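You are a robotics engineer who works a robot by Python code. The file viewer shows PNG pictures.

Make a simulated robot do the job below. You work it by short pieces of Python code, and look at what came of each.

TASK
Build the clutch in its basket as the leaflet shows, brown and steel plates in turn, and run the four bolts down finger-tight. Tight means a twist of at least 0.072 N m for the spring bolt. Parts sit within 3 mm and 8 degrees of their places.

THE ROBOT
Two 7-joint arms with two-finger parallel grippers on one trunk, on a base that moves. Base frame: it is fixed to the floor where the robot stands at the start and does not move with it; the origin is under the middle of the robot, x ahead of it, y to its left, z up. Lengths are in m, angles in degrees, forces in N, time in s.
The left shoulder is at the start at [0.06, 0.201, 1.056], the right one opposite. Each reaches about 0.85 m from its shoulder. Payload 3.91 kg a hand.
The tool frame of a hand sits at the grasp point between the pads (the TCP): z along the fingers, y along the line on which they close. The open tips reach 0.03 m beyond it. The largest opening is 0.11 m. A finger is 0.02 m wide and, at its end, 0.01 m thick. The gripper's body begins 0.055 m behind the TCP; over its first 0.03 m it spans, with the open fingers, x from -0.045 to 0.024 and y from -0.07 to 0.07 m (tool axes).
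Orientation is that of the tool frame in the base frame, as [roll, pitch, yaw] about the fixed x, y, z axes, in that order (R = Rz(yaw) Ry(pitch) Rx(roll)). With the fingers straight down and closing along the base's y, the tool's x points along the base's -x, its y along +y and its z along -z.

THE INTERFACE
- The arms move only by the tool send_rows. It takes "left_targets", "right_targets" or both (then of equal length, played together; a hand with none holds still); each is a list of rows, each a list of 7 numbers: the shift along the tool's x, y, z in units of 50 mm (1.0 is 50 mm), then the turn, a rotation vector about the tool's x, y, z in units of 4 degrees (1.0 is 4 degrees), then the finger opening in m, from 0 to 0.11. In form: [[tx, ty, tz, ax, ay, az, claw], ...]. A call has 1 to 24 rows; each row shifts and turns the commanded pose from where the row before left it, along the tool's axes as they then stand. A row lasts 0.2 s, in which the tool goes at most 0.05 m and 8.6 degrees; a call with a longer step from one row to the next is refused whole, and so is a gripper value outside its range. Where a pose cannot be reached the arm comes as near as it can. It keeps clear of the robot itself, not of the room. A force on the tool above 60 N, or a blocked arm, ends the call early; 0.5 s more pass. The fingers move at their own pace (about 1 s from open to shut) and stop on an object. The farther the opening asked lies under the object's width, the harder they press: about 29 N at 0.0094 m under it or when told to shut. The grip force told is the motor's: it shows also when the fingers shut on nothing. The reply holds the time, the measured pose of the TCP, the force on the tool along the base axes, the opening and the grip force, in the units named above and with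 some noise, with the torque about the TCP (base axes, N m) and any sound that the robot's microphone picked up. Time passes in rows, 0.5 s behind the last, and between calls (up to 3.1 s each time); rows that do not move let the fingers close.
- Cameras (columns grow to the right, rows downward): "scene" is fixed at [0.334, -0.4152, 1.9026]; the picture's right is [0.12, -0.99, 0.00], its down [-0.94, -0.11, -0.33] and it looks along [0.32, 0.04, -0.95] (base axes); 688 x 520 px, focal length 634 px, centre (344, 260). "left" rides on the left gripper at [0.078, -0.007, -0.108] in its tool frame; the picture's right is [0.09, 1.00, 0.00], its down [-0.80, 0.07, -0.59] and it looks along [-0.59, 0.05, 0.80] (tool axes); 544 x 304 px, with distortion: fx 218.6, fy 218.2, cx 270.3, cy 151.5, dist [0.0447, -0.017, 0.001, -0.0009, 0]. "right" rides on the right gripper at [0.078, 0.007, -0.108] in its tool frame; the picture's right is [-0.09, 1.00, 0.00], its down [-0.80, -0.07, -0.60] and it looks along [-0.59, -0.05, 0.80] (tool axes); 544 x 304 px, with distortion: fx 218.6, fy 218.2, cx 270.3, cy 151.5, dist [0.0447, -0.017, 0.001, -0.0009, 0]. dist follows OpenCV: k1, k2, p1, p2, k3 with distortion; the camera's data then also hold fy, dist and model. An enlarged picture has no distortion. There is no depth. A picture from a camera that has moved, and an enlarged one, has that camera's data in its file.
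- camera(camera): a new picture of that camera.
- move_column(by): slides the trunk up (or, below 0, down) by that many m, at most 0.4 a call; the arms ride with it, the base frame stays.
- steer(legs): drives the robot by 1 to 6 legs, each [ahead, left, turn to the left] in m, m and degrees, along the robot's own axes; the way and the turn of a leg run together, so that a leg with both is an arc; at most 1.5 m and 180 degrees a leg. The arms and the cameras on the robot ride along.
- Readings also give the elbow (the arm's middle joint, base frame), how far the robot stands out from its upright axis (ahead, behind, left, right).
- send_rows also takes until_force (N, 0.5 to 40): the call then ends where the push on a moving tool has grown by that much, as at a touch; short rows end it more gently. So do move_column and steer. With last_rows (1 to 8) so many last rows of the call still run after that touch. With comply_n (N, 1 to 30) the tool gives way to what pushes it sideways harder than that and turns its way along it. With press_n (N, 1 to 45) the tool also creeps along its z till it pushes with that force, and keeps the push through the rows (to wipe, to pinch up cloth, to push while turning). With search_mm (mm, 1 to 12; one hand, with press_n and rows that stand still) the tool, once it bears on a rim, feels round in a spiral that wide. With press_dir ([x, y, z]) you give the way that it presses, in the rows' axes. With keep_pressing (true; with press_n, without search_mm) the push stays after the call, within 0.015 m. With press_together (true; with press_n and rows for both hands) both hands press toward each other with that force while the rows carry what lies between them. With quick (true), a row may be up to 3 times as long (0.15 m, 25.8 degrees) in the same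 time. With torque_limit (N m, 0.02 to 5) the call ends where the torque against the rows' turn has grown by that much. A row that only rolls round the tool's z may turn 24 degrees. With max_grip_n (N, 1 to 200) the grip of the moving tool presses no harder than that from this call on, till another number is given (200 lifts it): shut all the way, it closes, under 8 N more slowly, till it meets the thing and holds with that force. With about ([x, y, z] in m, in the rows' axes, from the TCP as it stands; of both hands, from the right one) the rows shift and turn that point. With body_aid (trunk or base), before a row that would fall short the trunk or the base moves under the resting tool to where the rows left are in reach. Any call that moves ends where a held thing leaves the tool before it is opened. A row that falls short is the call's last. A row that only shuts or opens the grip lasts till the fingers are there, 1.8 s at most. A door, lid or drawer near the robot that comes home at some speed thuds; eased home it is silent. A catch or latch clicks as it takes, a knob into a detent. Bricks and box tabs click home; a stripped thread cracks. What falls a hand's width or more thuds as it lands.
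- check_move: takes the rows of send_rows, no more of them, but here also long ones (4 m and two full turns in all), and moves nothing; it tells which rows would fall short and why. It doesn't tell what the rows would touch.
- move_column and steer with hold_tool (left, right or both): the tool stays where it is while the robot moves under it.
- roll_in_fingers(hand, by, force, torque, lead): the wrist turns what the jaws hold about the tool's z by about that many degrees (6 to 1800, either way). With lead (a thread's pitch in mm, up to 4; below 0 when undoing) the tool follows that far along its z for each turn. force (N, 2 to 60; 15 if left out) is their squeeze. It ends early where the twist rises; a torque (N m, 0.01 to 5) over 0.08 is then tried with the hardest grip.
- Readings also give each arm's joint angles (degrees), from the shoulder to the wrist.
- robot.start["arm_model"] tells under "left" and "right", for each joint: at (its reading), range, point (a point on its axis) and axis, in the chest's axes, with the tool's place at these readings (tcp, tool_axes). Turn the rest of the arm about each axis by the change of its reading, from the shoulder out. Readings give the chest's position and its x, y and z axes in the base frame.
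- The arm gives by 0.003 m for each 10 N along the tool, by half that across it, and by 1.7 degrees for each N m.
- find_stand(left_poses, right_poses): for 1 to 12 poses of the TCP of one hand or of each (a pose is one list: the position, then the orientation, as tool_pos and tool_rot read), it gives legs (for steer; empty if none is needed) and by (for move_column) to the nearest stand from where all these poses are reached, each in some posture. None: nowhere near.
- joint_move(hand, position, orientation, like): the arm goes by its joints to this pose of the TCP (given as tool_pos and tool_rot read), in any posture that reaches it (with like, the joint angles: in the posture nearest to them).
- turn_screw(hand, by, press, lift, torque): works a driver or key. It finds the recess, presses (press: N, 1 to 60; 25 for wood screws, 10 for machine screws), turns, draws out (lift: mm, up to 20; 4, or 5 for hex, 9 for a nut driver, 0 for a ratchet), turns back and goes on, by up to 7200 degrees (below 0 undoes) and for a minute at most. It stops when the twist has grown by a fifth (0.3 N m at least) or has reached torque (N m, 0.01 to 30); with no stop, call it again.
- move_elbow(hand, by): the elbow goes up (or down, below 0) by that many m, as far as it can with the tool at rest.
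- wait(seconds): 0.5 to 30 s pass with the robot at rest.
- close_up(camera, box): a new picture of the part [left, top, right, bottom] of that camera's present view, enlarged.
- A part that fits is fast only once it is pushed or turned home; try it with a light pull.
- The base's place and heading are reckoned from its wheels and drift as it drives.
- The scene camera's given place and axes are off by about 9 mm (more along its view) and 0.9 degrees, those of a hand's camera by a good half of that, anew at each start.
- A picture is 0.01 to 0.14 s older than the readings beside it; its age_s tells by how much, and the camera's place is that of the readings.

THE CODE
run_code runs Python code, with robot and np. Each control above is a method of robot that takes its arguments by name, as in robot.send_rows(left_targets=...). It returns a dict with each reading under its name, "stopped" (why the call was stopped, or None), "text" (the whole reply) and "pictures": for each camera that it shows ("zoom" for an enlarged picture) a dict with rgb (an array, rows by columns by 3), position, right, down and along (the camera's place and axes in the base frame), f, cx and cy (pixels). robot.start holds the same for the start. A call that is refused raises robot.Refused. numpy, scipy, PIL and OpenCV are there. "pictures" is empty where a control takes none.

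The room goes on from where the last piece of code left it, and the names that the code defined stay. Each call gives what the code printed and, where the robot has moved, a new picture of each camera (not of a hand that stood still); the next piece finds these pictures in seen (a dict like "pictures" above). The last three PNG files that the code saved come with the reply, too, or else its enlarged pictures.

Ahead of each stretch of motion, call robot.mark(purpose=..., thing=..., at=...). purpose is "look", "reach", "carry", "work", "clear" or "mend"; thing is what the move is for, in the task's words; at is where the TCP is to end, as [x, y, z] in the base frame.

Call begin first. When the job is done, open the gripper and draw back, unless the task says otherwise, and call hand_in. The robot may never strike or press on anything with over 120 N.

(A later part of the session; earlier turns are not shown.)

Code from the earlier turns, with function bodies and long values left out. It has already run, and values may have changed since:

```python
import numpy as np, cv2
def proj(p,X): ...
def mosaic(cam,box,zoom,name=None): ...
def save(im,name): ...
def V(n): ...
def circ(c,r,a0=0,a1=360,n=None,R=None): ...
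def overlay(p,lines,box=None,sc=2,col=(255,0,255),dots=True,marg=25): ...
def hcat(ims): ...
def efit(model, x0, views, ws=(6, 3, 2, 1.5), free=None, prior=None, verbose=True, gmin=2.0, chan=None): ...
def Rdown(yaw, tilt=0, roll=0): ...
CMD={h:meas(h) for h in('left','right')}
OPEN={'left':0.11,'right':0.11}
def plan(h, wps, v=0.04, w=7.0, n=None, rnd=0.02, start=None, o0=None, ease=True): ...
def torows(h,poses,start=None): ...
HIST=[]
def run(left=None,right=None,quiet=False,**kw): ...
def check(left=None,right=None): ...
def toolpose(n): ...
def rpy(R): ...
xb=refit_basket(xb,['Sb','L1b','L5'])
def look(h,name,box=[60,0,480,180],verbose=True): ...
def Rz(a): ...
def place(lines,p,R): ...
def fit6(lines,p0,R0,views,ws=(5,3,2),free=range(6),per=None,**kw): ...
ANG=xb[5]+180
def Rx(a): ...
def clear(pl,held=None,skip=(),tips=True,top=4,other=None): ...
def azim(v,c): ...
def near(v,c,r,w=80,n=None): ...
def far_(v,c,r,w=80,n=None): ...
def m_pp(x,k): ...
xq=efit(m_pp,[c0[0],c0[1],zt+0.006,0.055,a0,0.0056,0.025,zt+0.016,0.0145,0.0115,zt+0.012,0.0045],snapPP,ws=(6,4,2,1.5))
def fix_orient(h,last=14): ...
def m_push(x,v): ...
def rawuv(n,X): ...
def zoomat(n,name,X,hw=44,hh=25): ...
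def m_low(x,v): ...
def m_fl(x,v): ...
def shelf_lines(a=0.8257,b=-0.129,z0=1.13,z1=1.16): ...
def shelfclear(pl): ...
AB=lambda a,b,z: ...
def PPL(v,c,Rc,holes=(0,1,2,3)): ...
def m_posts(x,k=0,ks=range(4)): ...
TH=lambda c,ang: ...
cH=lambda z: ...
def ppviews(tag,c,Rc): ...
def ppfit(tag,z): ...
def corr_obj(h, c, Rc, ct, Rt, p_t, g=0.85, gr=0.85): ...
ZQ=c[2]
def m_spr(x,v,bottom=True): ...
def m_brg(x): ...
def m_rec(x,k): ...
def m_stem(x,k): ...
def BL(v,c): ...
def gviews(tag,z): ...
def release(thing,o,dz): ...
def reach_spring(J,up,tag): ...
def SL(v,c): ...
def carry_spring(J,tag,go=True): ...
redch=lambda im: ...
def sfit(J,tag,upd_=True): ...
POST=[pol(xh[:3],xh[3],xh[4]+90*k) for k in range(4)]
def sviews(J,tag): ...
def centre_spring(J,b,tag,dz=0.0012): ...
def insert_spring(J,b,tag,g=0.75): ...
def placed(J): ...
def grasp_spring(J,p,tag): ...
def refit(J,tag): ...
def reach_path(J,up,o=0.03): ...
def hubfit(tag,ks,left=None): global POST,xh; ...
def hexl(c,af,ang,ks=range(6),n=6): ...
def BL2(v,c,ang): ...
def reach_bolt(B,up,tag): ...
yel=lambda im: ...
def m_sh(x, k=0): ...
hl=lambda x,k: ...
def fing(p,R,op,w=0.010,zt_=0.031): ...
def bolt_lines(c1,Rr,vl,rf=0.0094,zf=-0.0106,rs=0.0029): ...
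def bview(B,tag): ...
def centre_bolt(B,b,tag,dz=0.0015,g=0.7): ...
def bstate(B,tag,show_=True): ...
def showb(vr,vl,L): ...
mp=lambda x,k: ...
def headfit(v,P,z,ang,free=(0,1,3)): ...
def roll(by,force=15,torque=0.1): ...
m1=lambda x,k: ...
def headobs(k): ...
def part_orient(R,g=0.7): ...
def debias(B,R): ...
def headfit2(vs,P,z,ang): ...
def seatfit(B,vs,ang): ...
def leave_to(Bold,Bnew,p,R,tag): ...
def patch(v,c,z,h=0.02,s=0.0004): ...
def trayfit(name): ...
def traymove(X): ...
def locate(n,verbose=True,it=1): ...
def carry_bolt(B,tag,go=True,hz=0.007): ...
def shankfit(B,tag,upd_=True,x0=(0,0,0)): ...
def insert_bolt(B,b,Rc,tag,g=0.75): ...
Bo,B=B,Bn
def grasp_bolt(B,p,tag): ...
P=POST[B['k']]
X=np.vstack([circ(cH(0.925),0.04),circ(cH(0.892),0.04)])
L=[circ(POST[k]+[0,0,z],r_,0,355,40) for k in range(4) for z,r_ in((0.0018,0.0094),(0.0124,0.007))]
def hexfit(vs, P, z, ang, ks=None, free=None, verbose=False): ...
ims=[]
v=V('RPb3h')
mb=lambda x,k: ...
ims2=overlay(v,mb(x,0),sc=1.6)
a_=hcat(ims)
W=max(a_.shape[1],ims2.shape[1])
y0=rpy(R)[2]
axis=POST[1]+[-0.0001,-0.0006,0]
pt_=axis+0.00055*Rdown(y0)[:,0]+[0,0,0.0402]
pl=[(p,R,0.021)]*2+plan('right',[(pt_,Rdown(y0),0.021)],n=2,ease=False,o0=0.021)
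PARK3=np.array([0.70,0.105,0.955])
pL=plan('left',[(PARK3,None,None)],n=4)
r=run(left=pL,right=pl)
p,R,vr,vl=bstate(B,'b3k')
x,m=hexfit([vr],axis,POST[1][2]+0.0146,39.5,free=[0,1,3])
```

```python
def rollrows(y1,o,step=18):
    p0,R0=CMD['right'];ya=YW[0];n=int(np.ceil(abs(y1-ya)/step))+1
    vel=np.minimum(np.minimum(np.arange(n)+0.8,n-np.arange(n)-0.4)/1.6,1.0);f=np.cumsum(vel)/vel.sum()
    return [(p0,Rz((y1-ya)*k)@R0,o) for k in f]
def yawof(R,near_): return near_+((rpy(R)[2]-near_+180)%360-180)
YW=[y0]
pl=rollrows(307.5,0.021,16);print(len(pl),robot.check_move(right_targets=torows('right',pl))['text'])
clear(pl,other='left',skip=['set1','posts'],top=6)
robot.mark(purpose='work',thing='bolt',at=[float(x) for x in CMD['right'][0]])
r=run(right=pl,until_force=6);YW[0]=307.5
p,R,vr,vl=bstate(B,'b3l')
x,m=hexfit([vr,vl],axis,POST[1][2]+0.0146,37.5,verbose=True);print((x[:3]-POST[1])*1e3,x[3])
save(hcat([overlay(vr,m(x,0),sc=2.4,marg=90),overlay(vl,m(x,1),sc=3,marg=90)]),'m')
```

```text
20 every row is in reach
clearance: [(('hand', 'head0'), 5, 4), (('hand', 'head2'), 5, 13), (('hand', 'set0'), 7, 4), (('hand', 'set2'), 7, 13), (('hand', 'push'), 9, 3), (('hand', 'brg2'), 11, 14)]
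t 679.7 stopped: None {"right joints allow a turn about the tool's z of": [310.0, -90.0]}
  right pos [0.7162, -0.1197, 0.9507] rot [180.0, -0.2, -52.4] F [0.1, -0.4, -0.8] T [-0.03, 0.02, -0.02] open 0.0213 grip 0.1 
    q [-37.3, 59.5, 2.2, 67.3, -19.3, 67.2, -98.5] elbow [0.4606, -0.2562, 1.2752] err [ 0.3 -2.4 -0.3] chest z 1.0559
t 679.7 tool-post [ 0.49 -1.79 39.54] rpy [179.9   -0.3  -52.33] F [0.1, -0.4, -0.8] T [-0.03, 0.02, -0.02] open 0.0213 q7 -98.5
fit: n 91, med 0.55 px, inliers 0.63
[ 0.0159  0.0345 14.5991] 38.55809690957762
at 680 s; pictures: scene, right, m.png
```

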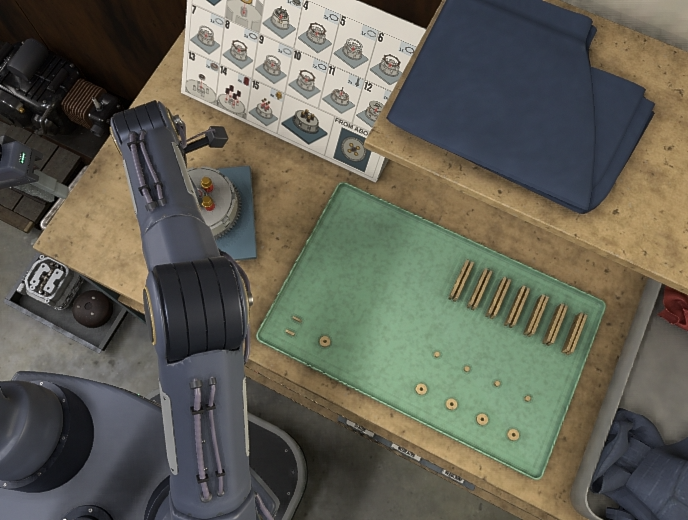

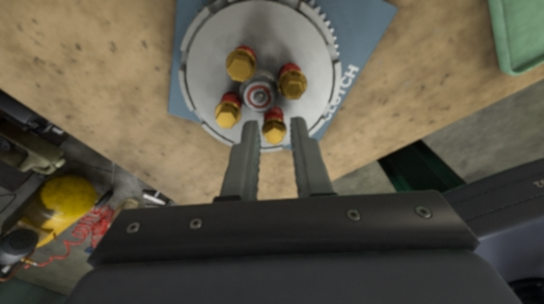

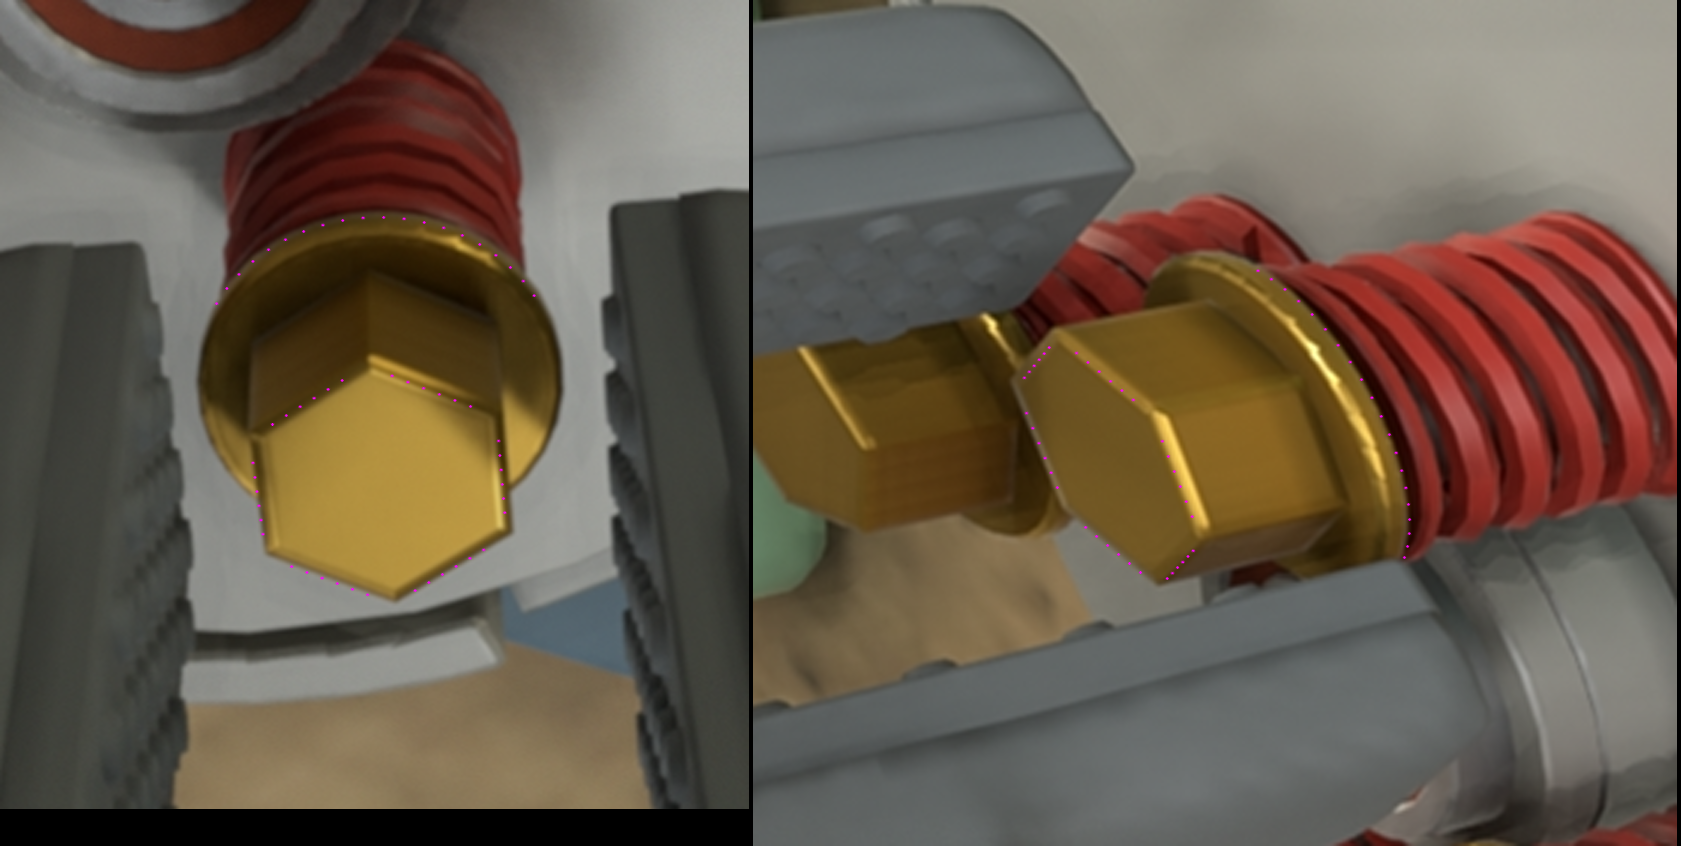

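```python
def fwd(deg,step=18,tl=0.1,shift=None):
    p0,R0=CMD['right'];pre=[]
    if shift is not None: pre=[(p0+shift,R0,OPEN['right'])];
    p1=p0 if shift is None else p0+shift
    pre+=[(p1,R0,0.0)]*(1 if OPEN['right']>0 else 0)
    keep=CMD['right'];CMD['right']=(p1,R0);pl=pre+rollrows(YW[0]-deg,0.0,step);CMD['right']=keep
    r=run(right=pl,torque_limit=tl,max_grip_n=20);YW[0]=yawof(CMD['right'][1],YW[0]-deg/2);return r
def back(deg,dz):
    p0,R0=CMD['right'];pre=[(p0,R0,0.02),(p0+[0,0,dz],R0,0.02)]
    CMD['right']=(p0+[0,0,dz],R0);pl=pre+rollrows(YW[0]+deg,0.02,18);CMD['right']=(p0,R0)
    r=run(right=pl);YW[0]+=deg;return r
r=fwd(200,shift=np.array([-0.0001,0.0008,0]));print(YW)
if not r['stopped']:
    r=back(180,-0.00055)
p,R,vr,vl=bstate(B,'b3m')
x,m=hexfit([vr,vl],POST[1],POST[1][2]+0.01405,38-200,verbose=True);print((x[:3]-POST[1])*1e3,x[3]%60)
save(hcat([overlay(vr,m(x,0),sc=2.4,marg=90),overlay(vl,m(x,1),sc=3,marg=90)]),'m')
```

```text
t 683.9 stopped: None {"right joints allow a turn about the tool's z of": [110.0, -290.0]}
  right pos [0.7145, -0.118, 0.9527] rot [179.6, 0.2, 107.3] F [2.5, -1.1, 0.1] T [0.05, -0.03, 0.06] open 0.0115 grip 18.5 
    q [-59.3, 66.2, -41.4, 68.1, 22.8, 67.0, 77.4] elbow [0.4209, -0.1435, 1.2741] err [-1.3 -1.5  1.7] chest z 1.0569
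[np.float64(107.50000000000001)]
t 687.2 stopped: None {"right joints allow a turn about the tool's z of": [290.0, -110.0]}
  right pos [0.7143, -0.1178, 0.9527] rot [179.8, -0.2, -72.6] F [0.3, 0.5, 0.5] T [-0.02, 0.0, -0.01] open 0.0196 grip 0.0 
    q [-39.4, 59.5, -1.7, 67.4, -15.6, 66.6, -80.2] elbow [0.4602, -0.2511, 1.2819] err [-1.5 -1.3  2.3] chest z 1.0564
t 687.2 tool-post [-0.75 -0.92 39.31] rpy [179.83  -0.14 -72.55] F [0.3, 0.5, 0.5] T [-0.02, 0.0, -0.01] open 0.0196 q7 -80.2
fit: n 95, med 0.43 px, inliers 0.67
[-0.1607 -0.1837 13.873 ] 17.386755276998485
at 687 s; pictures: scene, right, m.png
```

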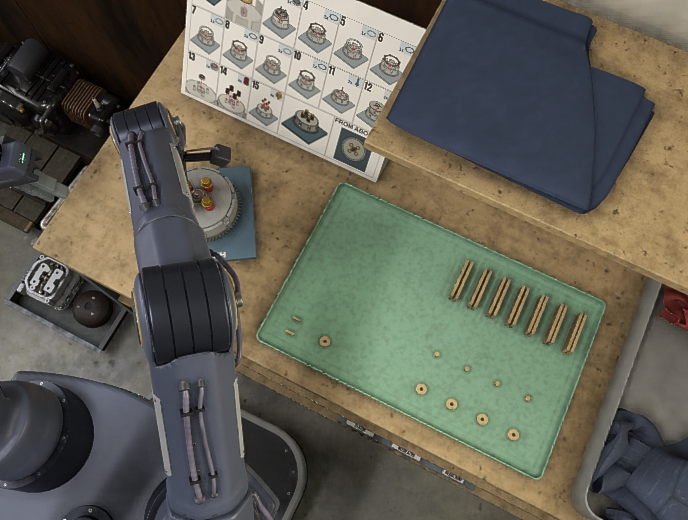

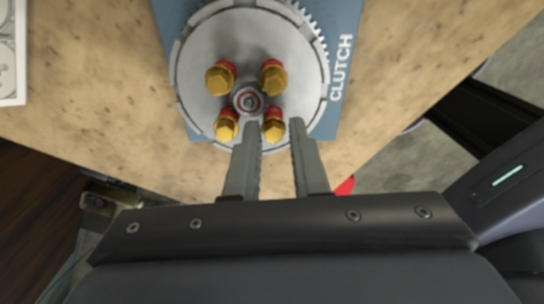

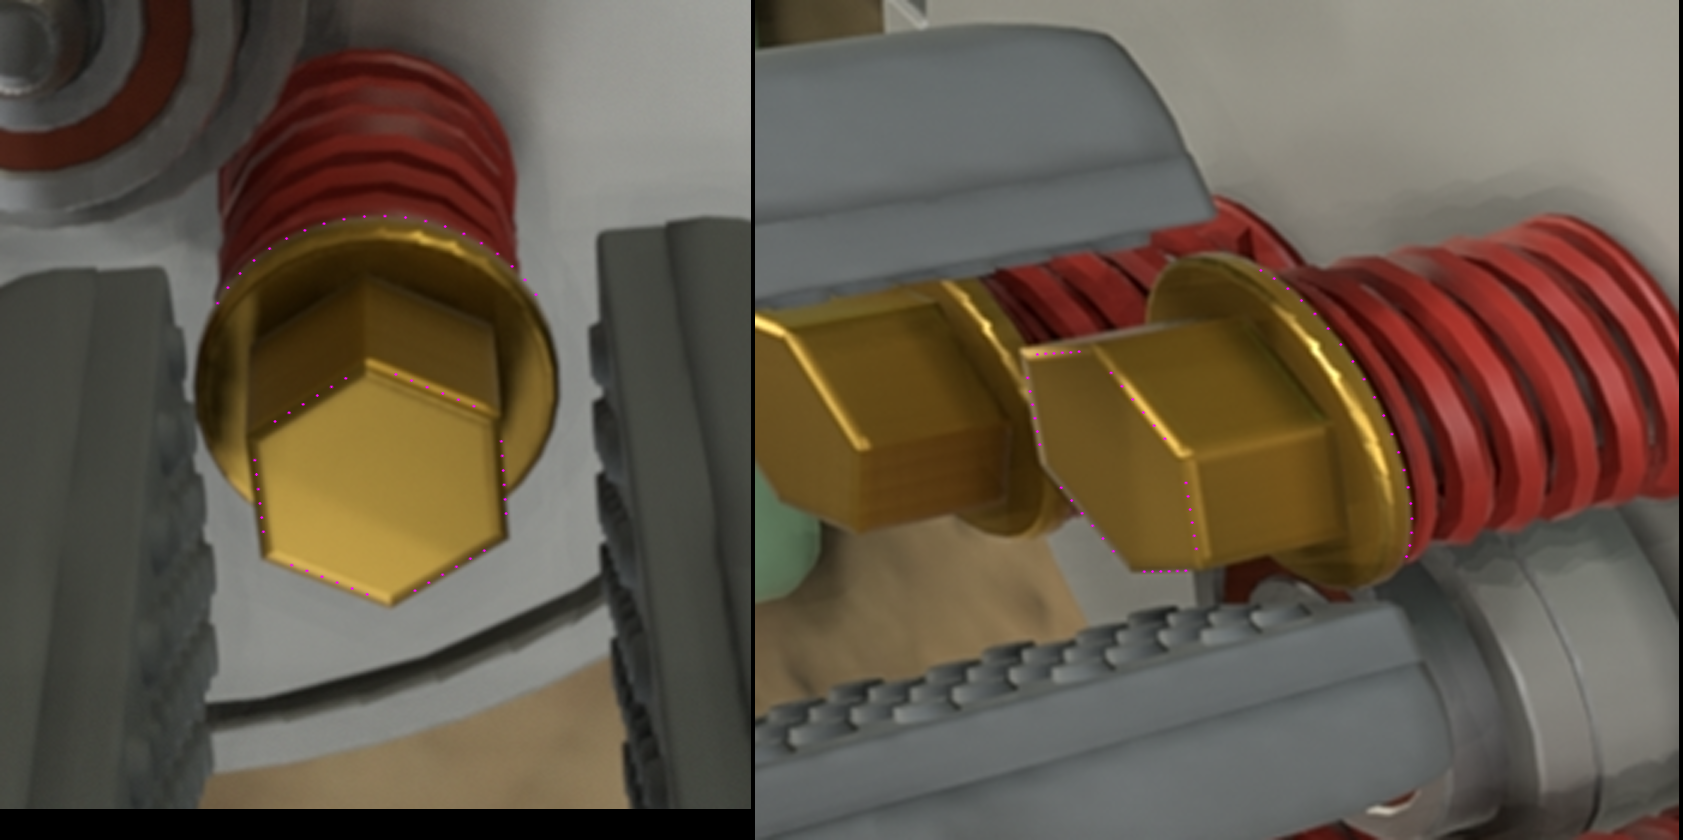

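```python
r=fwd(160,shift=np.array([0.0005,0.0,0]))
if not r['stopped']:
    r=back(180,-0.00045);r=fwd(180)
    if not r['stopped']: r=back(180,-0.0005)
print(YW)
p,R,vr,vl=bstate(B,'b3n')
x,m=hexfit([vr,vl],POST[1],POST[1][2]+0.013,17.4-340,verbose=True);print((x[:3]-POST[1])*1e3,x[3]%60)
save(hcat([overlay(vr,m(x,0),sc=2.4,marg=90),overlay(vl,m(x,1),sc=3,marg=90)]),'m')
```

```text
t 690.9 stopped: None {"right joints allow a turn about the tool's z of": [130.0, -270.0]}
  right pos [0.7149, -0.1174, 0.9504] rot [-180.0, 0.0, 127.3] F [-1.8, 1.0, -0.3] T [0.07, 0.1, -0.02] open 0.0118 grip 16.7 
    q [-57.7, 65.5, -38.3, 67.4, 19.7, 67.1, 59.2] elbow [0.4274, -0.1507, 1.2738] err [-1.4 -0.9 -0. ] chest z 1.0564
t 694.8 stopped: None {"right joints allow a turn about the tool's z of": [310.0, -90.0]}
  right pos [0.7157, -0.1168, 0.9504] rot [179.9, -0.3, -52.3] F [0.3, -0.5, -0.7] T [0.03, 0.0, 0.02] open 0.0198 grip 0.0 
    q [-37.7, 59.7, 1.6, 67.2, -18.8, 67.2, -98.6] elbow [0.4602, -0.2545, 1.2775] err [-0.6 -0.3  0.4] chest z 1.0564
t 698.4 stopped: None {"right joints allow a turn about the tool's z of": [130.0, -270.0]}
  right pos [0.715, -0.1194, 0.9482] rot [179.8, 0.3, 127.2] F [0.1, 0.9, -0.3] T [0.05, -0.01, 0.02] open 0.0116 grip 17.4 
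    q [-57.7, 65.2, -37.9, 67.8, 19.2, 66.5, 59.6] elbow [0.4256, -0.1522, 1.2758] err [-1.3 -2.9 -1.8] chest z 1.0567
t 701.9 stopped: None {"right joints allow a turn about the tool's z of": [310.0, -90.0]}
  right pos [0.7151, -0.1178, 0.9494] rot [179.7, -0.1, -52.6] F [-0.5, -0.1, -0.1] T [-0.01, 0.04, -0.02] open 0.0196 grip 0.1 
    q [-37.7, 59.9, 1.4, 67.1, -18.5, 67.1, -98.7] elbow [0.4657, -0.2555, 1.2751] err [-1.2 -1.3 -0.1] chest z 1.0559
[np.float64(307.5)]
t 701.9 tool-post [ 0.56 -0.32 38.37] rpy [179.8  -0.1 -52.5] F [-0.5, -0.1, -0.1] T [-0.01, 0.04, -0.02] open 0.0196 q7 -98.7
fit: n 83, med 0.58 px, inliers 0.57
[-0.0333 -0.1117 13.0454] 37.5100828107648
at 702 s; pictures: scene, right, m.png
```

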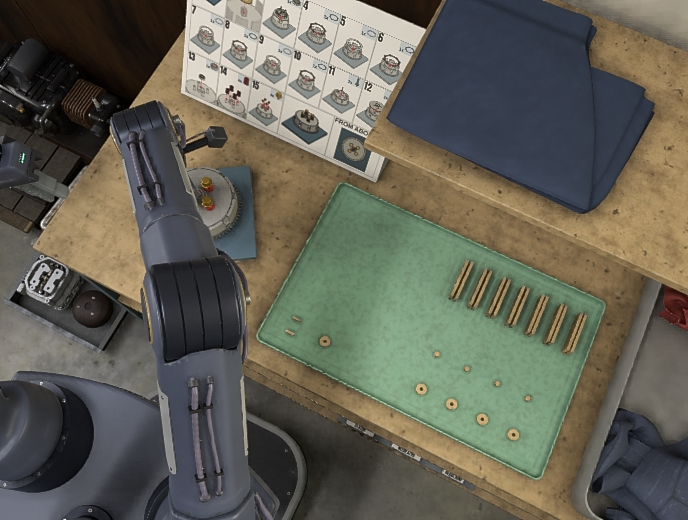

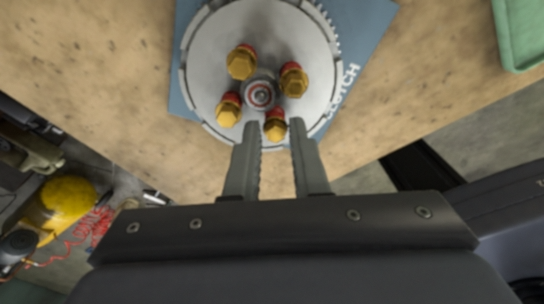

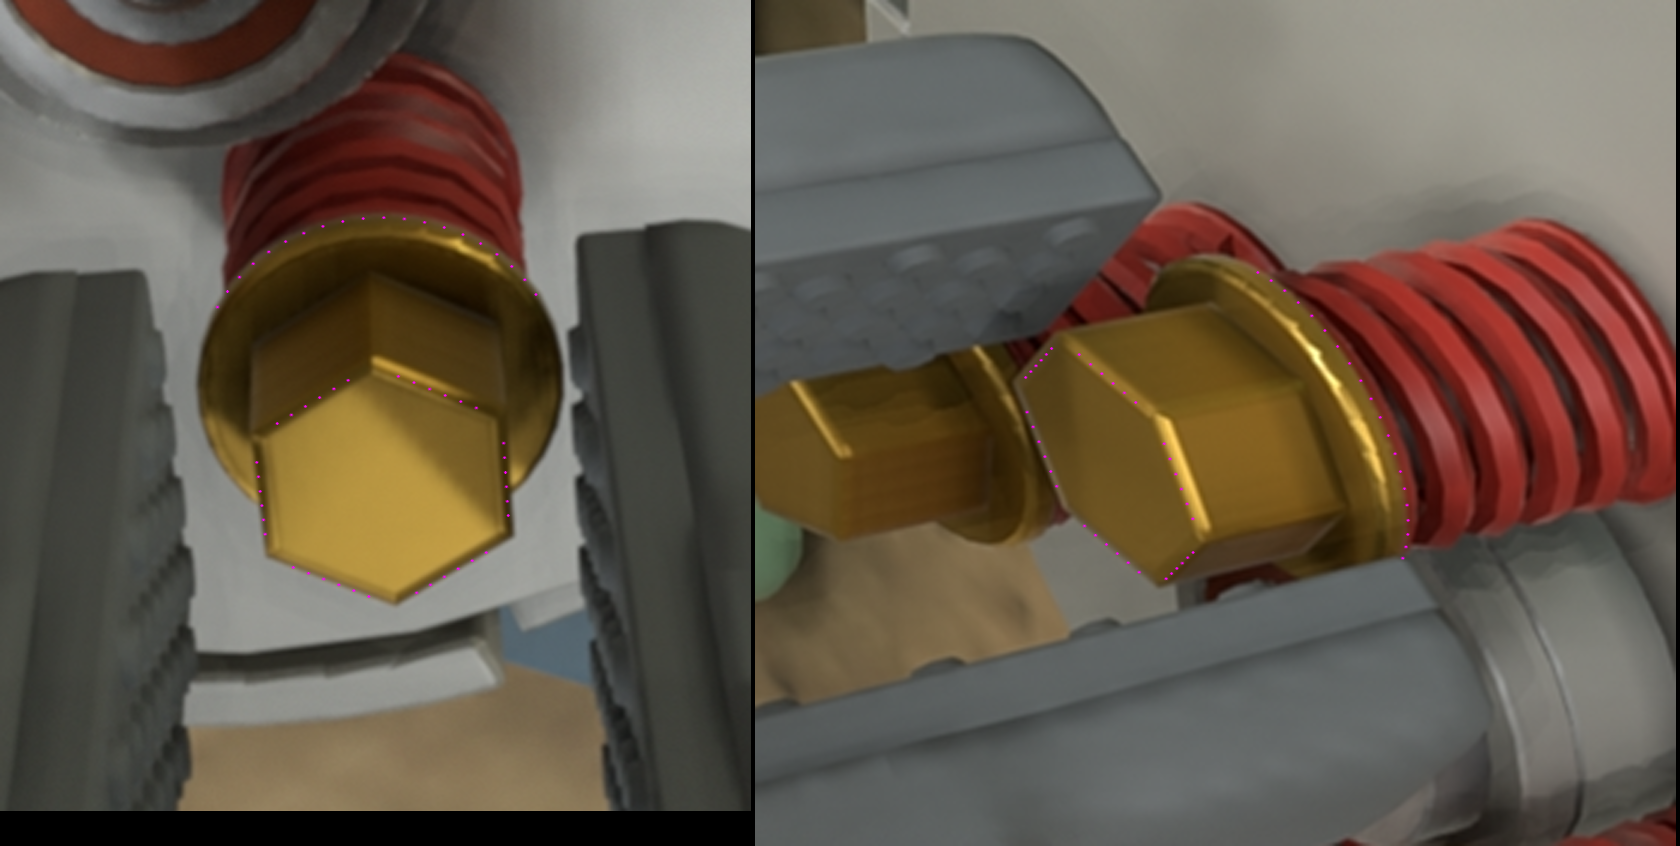

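```python
p0,R0=CMD['right'];p1=p0+[-0.0002,-0.0001,-0.0002]
pl=[(p1,R0,0.0196),(p1,R0,0.0)]
angs=np.cumsum([9,16,18,18,18,18,18,15,11,7,5]+[3]*8)
pl+=[(p1,Rz(-a)@R0,0.0) for a in angs]
r=run(right=pl,torque_limit=0.11,max_grip_n=200);YW[0]=yawof(CMD['right'][1],200);print(YW,angs[-1])
for k in range(2):
    if r['stopped']: break
    p1,R1=CMD['right'];r=run(right=[(p1,Rz(-2.0*j)@R1,0.0) for j in range(1,25)],torque_limit=0.11);YW[0]=yawof(CMD['right'][1],YW[0]);print(YW)
p,R,vr,vl=bstate(B,'b3o')
showb(vr,vl,[circ(P+[0,0,0.0018],0.0094,0,355,60),circ(P+[0,0,0.0124],0.007,0,355,40)])
```

```text
t 706.9 stopped: None {"right joints allow a turn about the tool's z of": [130.0, -260.0]}
  right pos [0.7155, -0.119, 0.9489] rot [-179.9, 0.4, 130.3] F [0.9, -0.9, -0.5] T [0.01, -0.11, 0.0] open 0.0114 grip 29.1 
    q [-57.1, 65.2, -36.5, 67.5, 17.7, 66.6, 57.6] elbow [0.4309, -0.1553, 1.2774] err [-0.6 -2.4 -0.4] chest z 1.0566
[np.float64(130.50000000000003)] 177
t 714.1 stopped: stopped in row 24 (right hand): the torque grew by the amount asked; the commanded pose is now the measured one {"right joints allow a turn about the tool's z of": [90.0, -310.0], 'stopped in row 24 (right hand)': 'the torque grew by the amount asked; the commanded pose is now the measured one'}
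  right pos [0.7155, -0.1188, 0.9487] rot [179.9, 0.4, 84.9] F [0.1, -0.5, -0.1] T [-0.02, 0.03, -0.03] open 0.0114 grip 29.1 
    q [-61.3, 68.8, -46.6, 67.4, 28.0, 68.7, 97.3] elbow [0.4248, -0.1259, 1.2666] err [0. 0. 0.] chest z 1.0571
[np.float64(84.9)]
t 714.1 tool-post [-0.11  0.99 36.94] rpy [179.89   0.38  84.91] F [0.1, -0.5, -0.1] T [-0.02, 0.03, -0.03] open 0.0114 q7 97.3
at 714 s; pictures: scene, right, m.png
```

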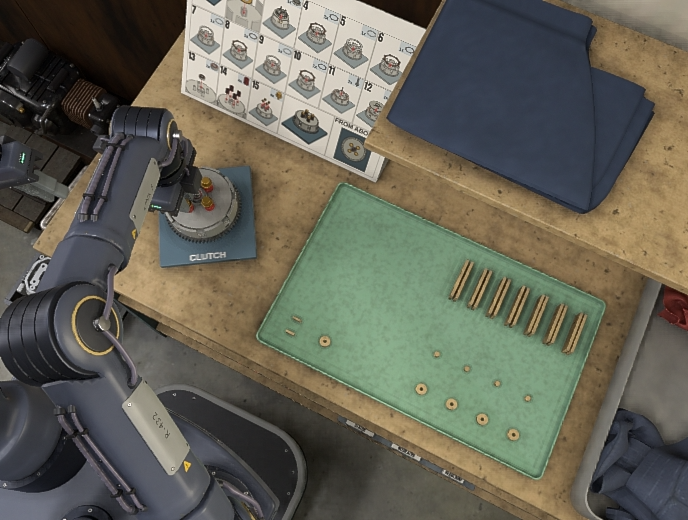

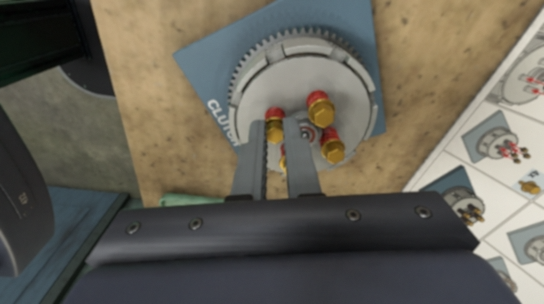

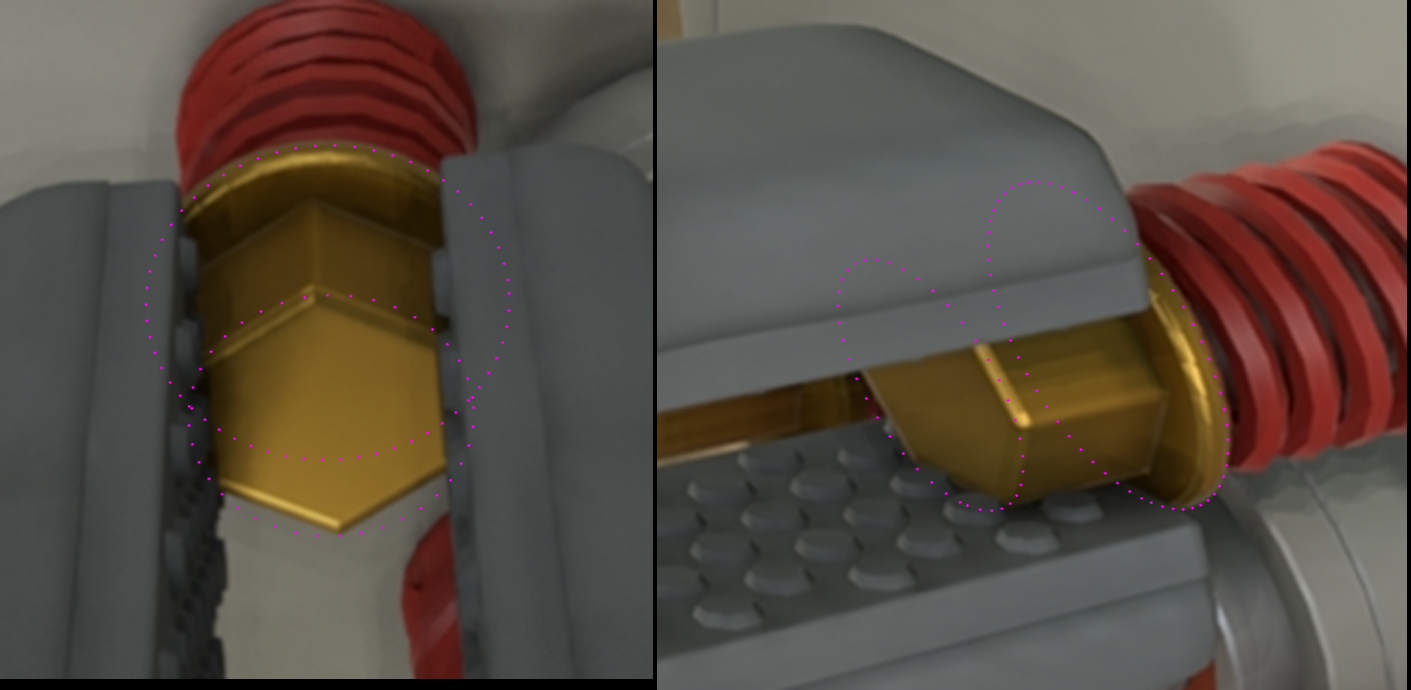

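```python
p1,R1=CMD['right'];ya=rpy(R)[2]
r=run(right=[(p1,Rz(-0.7*j)@R1,0.0) for j in range(1,13)],torque_limit=0.11)
p,R,vr,vl=bstate(B,'b3p');print('hand turned',ya-rpy(R)[2]);print([k for k in r if 'sound' in k.lower() or 'heard' in k.lower()])
showb(vr,vl,[circ(P+[0,0,0.0018],0.0094,0,355,60),circ(P+[0,0,0.0124],0.007,0,355,40)])
```

```text
t 715.1 stopped: stopped in row 3 (right hand): the torque grew by the amount asked; the commanded pose is now the measured one {"right joints allow a turn about the tool's z of": [90.0, -310.0], 'stopped in row 3 (right hand)': 'the torque grew by the amount asked; the commanded pose is now the measured one'}
  right pos [0.7156, -0.119, 0.9488] rot [180.0, 0.3, 84.3] F [-0.1, 1.0, -0.5] T [0.05, 0.02, 0.02] open 0.0114 grip 29.0 
    q [-61.2, 68.8, -46.6, 67.3, 28.1, 68.9, 97.8] elbow [0.4231, -0.1292, 1.2657] err [0. 0. 0.] chest z 1.0571
t 715.1 tool-post [-0.07  0.78 36.97] rpy [-180.      0.34   84.34] F [-0.1, 1.0, -0.5] T [0.05, 0.02, 0.02] open 0.0114 q7 97.8
hand turned 0.5700037718389979
[]
at 715 s; pictures: scene, m.png
```

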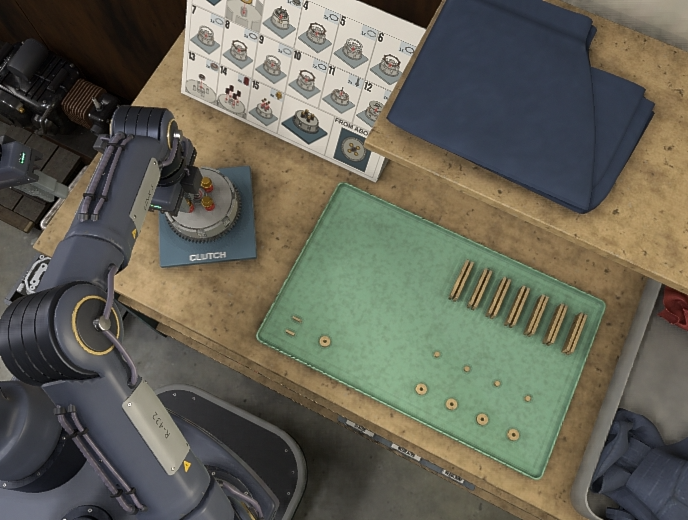

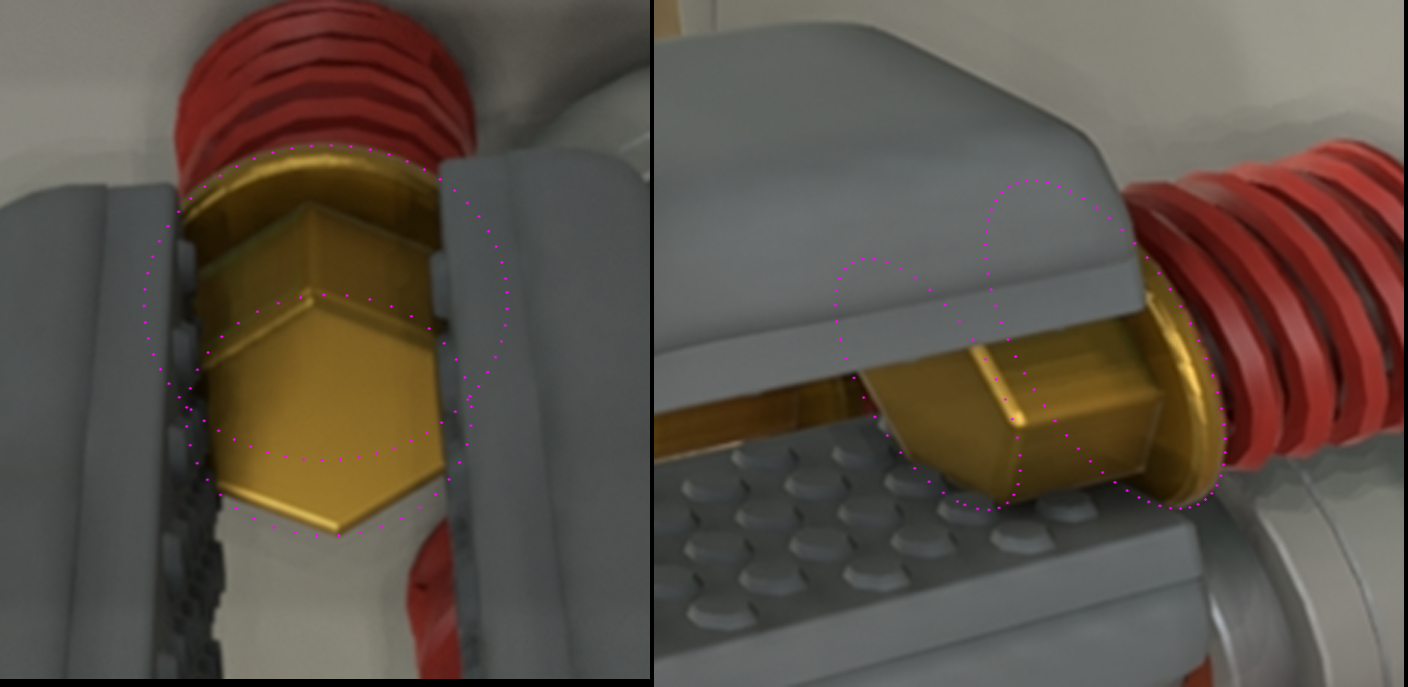

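```python
headobs(1);CMD['right']=(p,R);OPEN['right']=0.0
fin=np.array([0.615,-0.31,1.0])
pl=[(p,R,0.02)]*2+plan('right',[(p+[0,0,0.035],R,0.02),(p+[-0.02,-0.035,0.05],Rdown(93),0.03),(fin,Rdown(140),0.07)],v=0.035,w=7.5,rnd=0.008,o0=0.02)
clear(pl[3:],other='left');shelfclear(pl);check(right=pl)
robot.mark(purpose='clear',thing='bolt',at=[float(x) for x in fin])
r=run(right=pl)
mosaic('scene',[160,160,245,240],6,'Sfin');look('left','LPfin',box=[0,0,480,150],verbose=False)
vl=zoomat('LPfin','Lfin',np.vstack([circ(cH(0.925),0.04),circ(cH(0.85),0.07),circ(cH(0.892),0.063)]),8,8)
s=lambda im,h:cv2.resize(im,None,fx=h/im.shape[0],fy=h/im.shape[0],interpolation=cv2.INTER_CUBIC)
save(hcat([s(V('Sfin')['rgb'],860),s(vl['rgb'],860)]),'m')
```

```text
clearance: [(('hand', 'head1'), 28, 0), (('hand', 'head0'), 29, 0), (('hand', 'head2'), 31, 0), (('hand', 'head3'), 35, 0)]
shelf clearance mm [200. 200. 200. 200. 200. 200. 200. 200. 200.  58.  61.  62.  63.]
right 13 rows: every row is in reach
t 718.9 stopped: None {"right joints allow a turn about the tool's z of": [180.0, -230.0]}
  right pos [0.6148, -0.3114, 0.9983] rot [179.8, 0.1, 140.1] F [-0.2, 0.3, 0.3] T [0.0, 0.0, -0.01] open 0.073 grip 0.0 
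    q [-51.3, 37.2, -43.2, 96.6, 6.0, 59.1, 30.9] elbow [0.3476, -0.2707, 1.3609] err [-0.2 -1.4 -1.7] chest z 1.0548
at 719 s; pictures: scene, right
```

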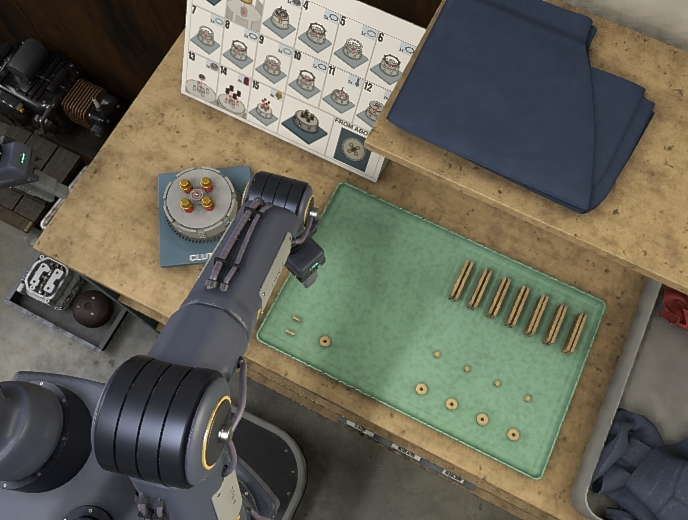

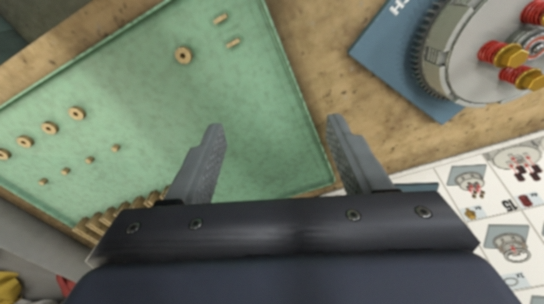

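```python
vs=[V('Sfin'),vl];sb=V('Shb3')
def rotcmp(k):
    out=[]
    for v in(sb,vs[0]):
        x=efit(lambda x,j:hexl([x[0],x[1],POST[k][2]+0.0124],0.0119,x[2]),[POST[k][0],POST[k][1],{0:59.3,2:60.3,3:50.6}[k]],[v],ws=(4,2,1.5),verbose=False,prior=lambda x:np.array([(x[2]-{0:59.3,2:60.3,3:50.6}[k])/20]))
        g=np.arange(-0.0085,0.0085,0.0001);X,Y=np.meshgrid(g,g);uv=proj(v,np.stack([x[0]+X.ravel(),x[1]+Y.ravel(),np.full(X.size,POST[k][2]+0.0124)],1))
        im=cv2.remap(cv2.cvtColor(v['rgb'],cv2.COLOR_RGB2GRAY).astype(np.float32),(uv[:,0]-.5).reshape(X.shape).astype(np.float32),(uv[:,1]-.5).reshape(X.shape).astype(np.float32),cv2.INTER_CUBIC);out.append((x,im))
    mask=((X**2+Y**2)<0.0074**2).astype(np.uint8)
    cc,W=cv2.findTransformECC(out[0][1],out[1][1],np.eye(2,3,dtype=np.float32),cv2.MOTION_EUCLIDEAN,(3,200,1e-6),mask,5)
    print('bolt at post',k,'edge fit before/after %.1f %.1f'%(out[0][0][2],out[1][0][2]),'image turn %.2f deg (cc %.3f)'%(np.degrees(np.arctan2(W[1,0],W[0,0])),cc));return out[0][0],out[1][0]
E={k:rotcmp(k) for k in(0,2,3)}
print('hub turn',[np.degrees(np.arctan2(*(E[0][j][:2]-E[2][j][:2])[::-1])) for j in(0,1)])
Ls=[]
for k,ang in((0,59.3),(1,54.3),(2,60.3),(3,50.6)):
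    x,m=hexfit(vs,POST[k],POST[k][2]+0.0124,ang);print('head',k,np.round((x[:3]-POST[k])*1e3,2));Ls+=m(x,0)[:6]
Lp=[[circ([0,0,0],xq[3],0,355,100)],[circ([0,0,0],xq[3],0,355,100)]]
c,Rc=fit6(None,cH(ZQ),np.eye(3),vs,ws=(4,3,2),per=Lp,free=range(5));print('pressure plate',np.round((c-[xb[0],xb[1],ZQ])*1e3,2),np.round(rpy(Rc),2))
a=overlay(vs[0],Ls+place(Lp[0],c,Rc),box=[0,0,*vs[0]['rgb'].shape[1::-1]],sc=1.5);b_=overlay(vl,Ls,box=[0,0,*vl['rgb'].shape[1::-1]],sc=None)
im=hcat([a,b_]);k=min(1,1750/im.shape[1]);save(cv2.resize(im,None,fx=k,fy=k,interpolation=cv2.INTER_AREA),'m')
print([ (i,{k:v for k,v in h[2].items() if 'sound' in k.lower() or 'hear' in k.lower() or 'mic' in k.lower()}) for i,h in enumerate(HIST) if any('sound' in k.lower() or 'hear' in k.lower() or 'mic' in k.lower() for k in h[2])])
```

```text
bolt at post 0 edge fit before/after 60.0 61.0 image turn -0.45 deg (cc 0.988)
bolt at post 2 edge fit before/after 60.6 60.4 image turn -0.02 deg (cc 0.989)
bolt at post 3 edge fit before/after 50.6 50.9 image turn -0.00 deg (cc 0.994)
hub turn [np.float64(57.19952164063245), np.float64(56.41587008353564)]
head 0 [-0.22 -0.14 12.01]
head 1 [-0.18 -0.06 12.29]
head 2 [ 0.25 -0.36 12.09]
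head 3 [-0.01  0.4  12.35]
fit: n 186, med 0.31 px, inliers 0.91
pressure plate [ 0.05 -0.3   0.61] [-0.12  0.03 -0.  ]
[]
at 719 s; pictures: m.png
```

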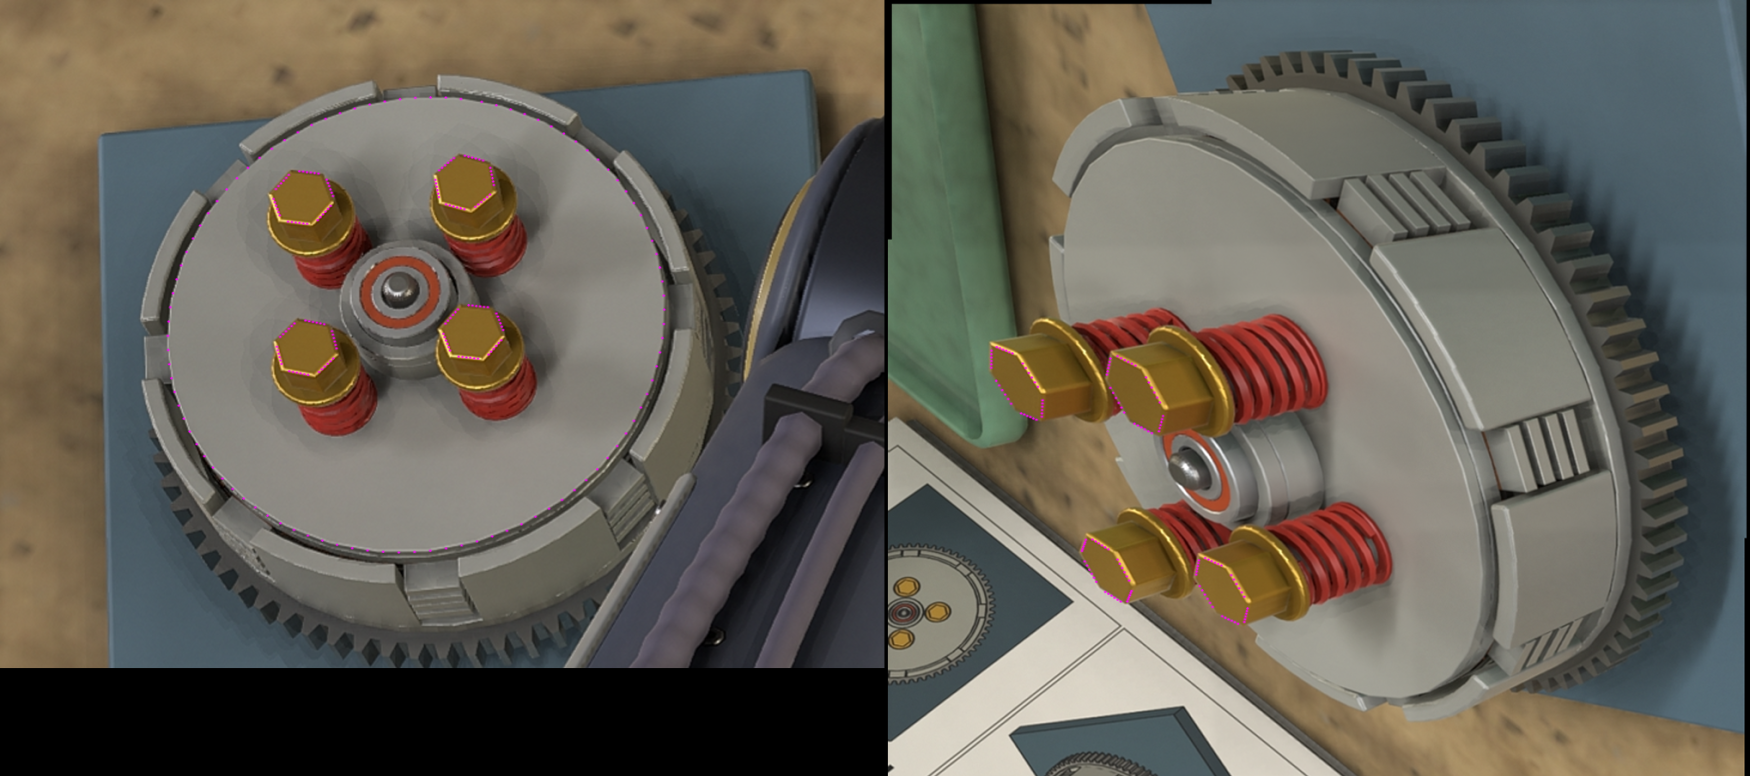

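Request:
hand_in()

```text
Handed in.
```

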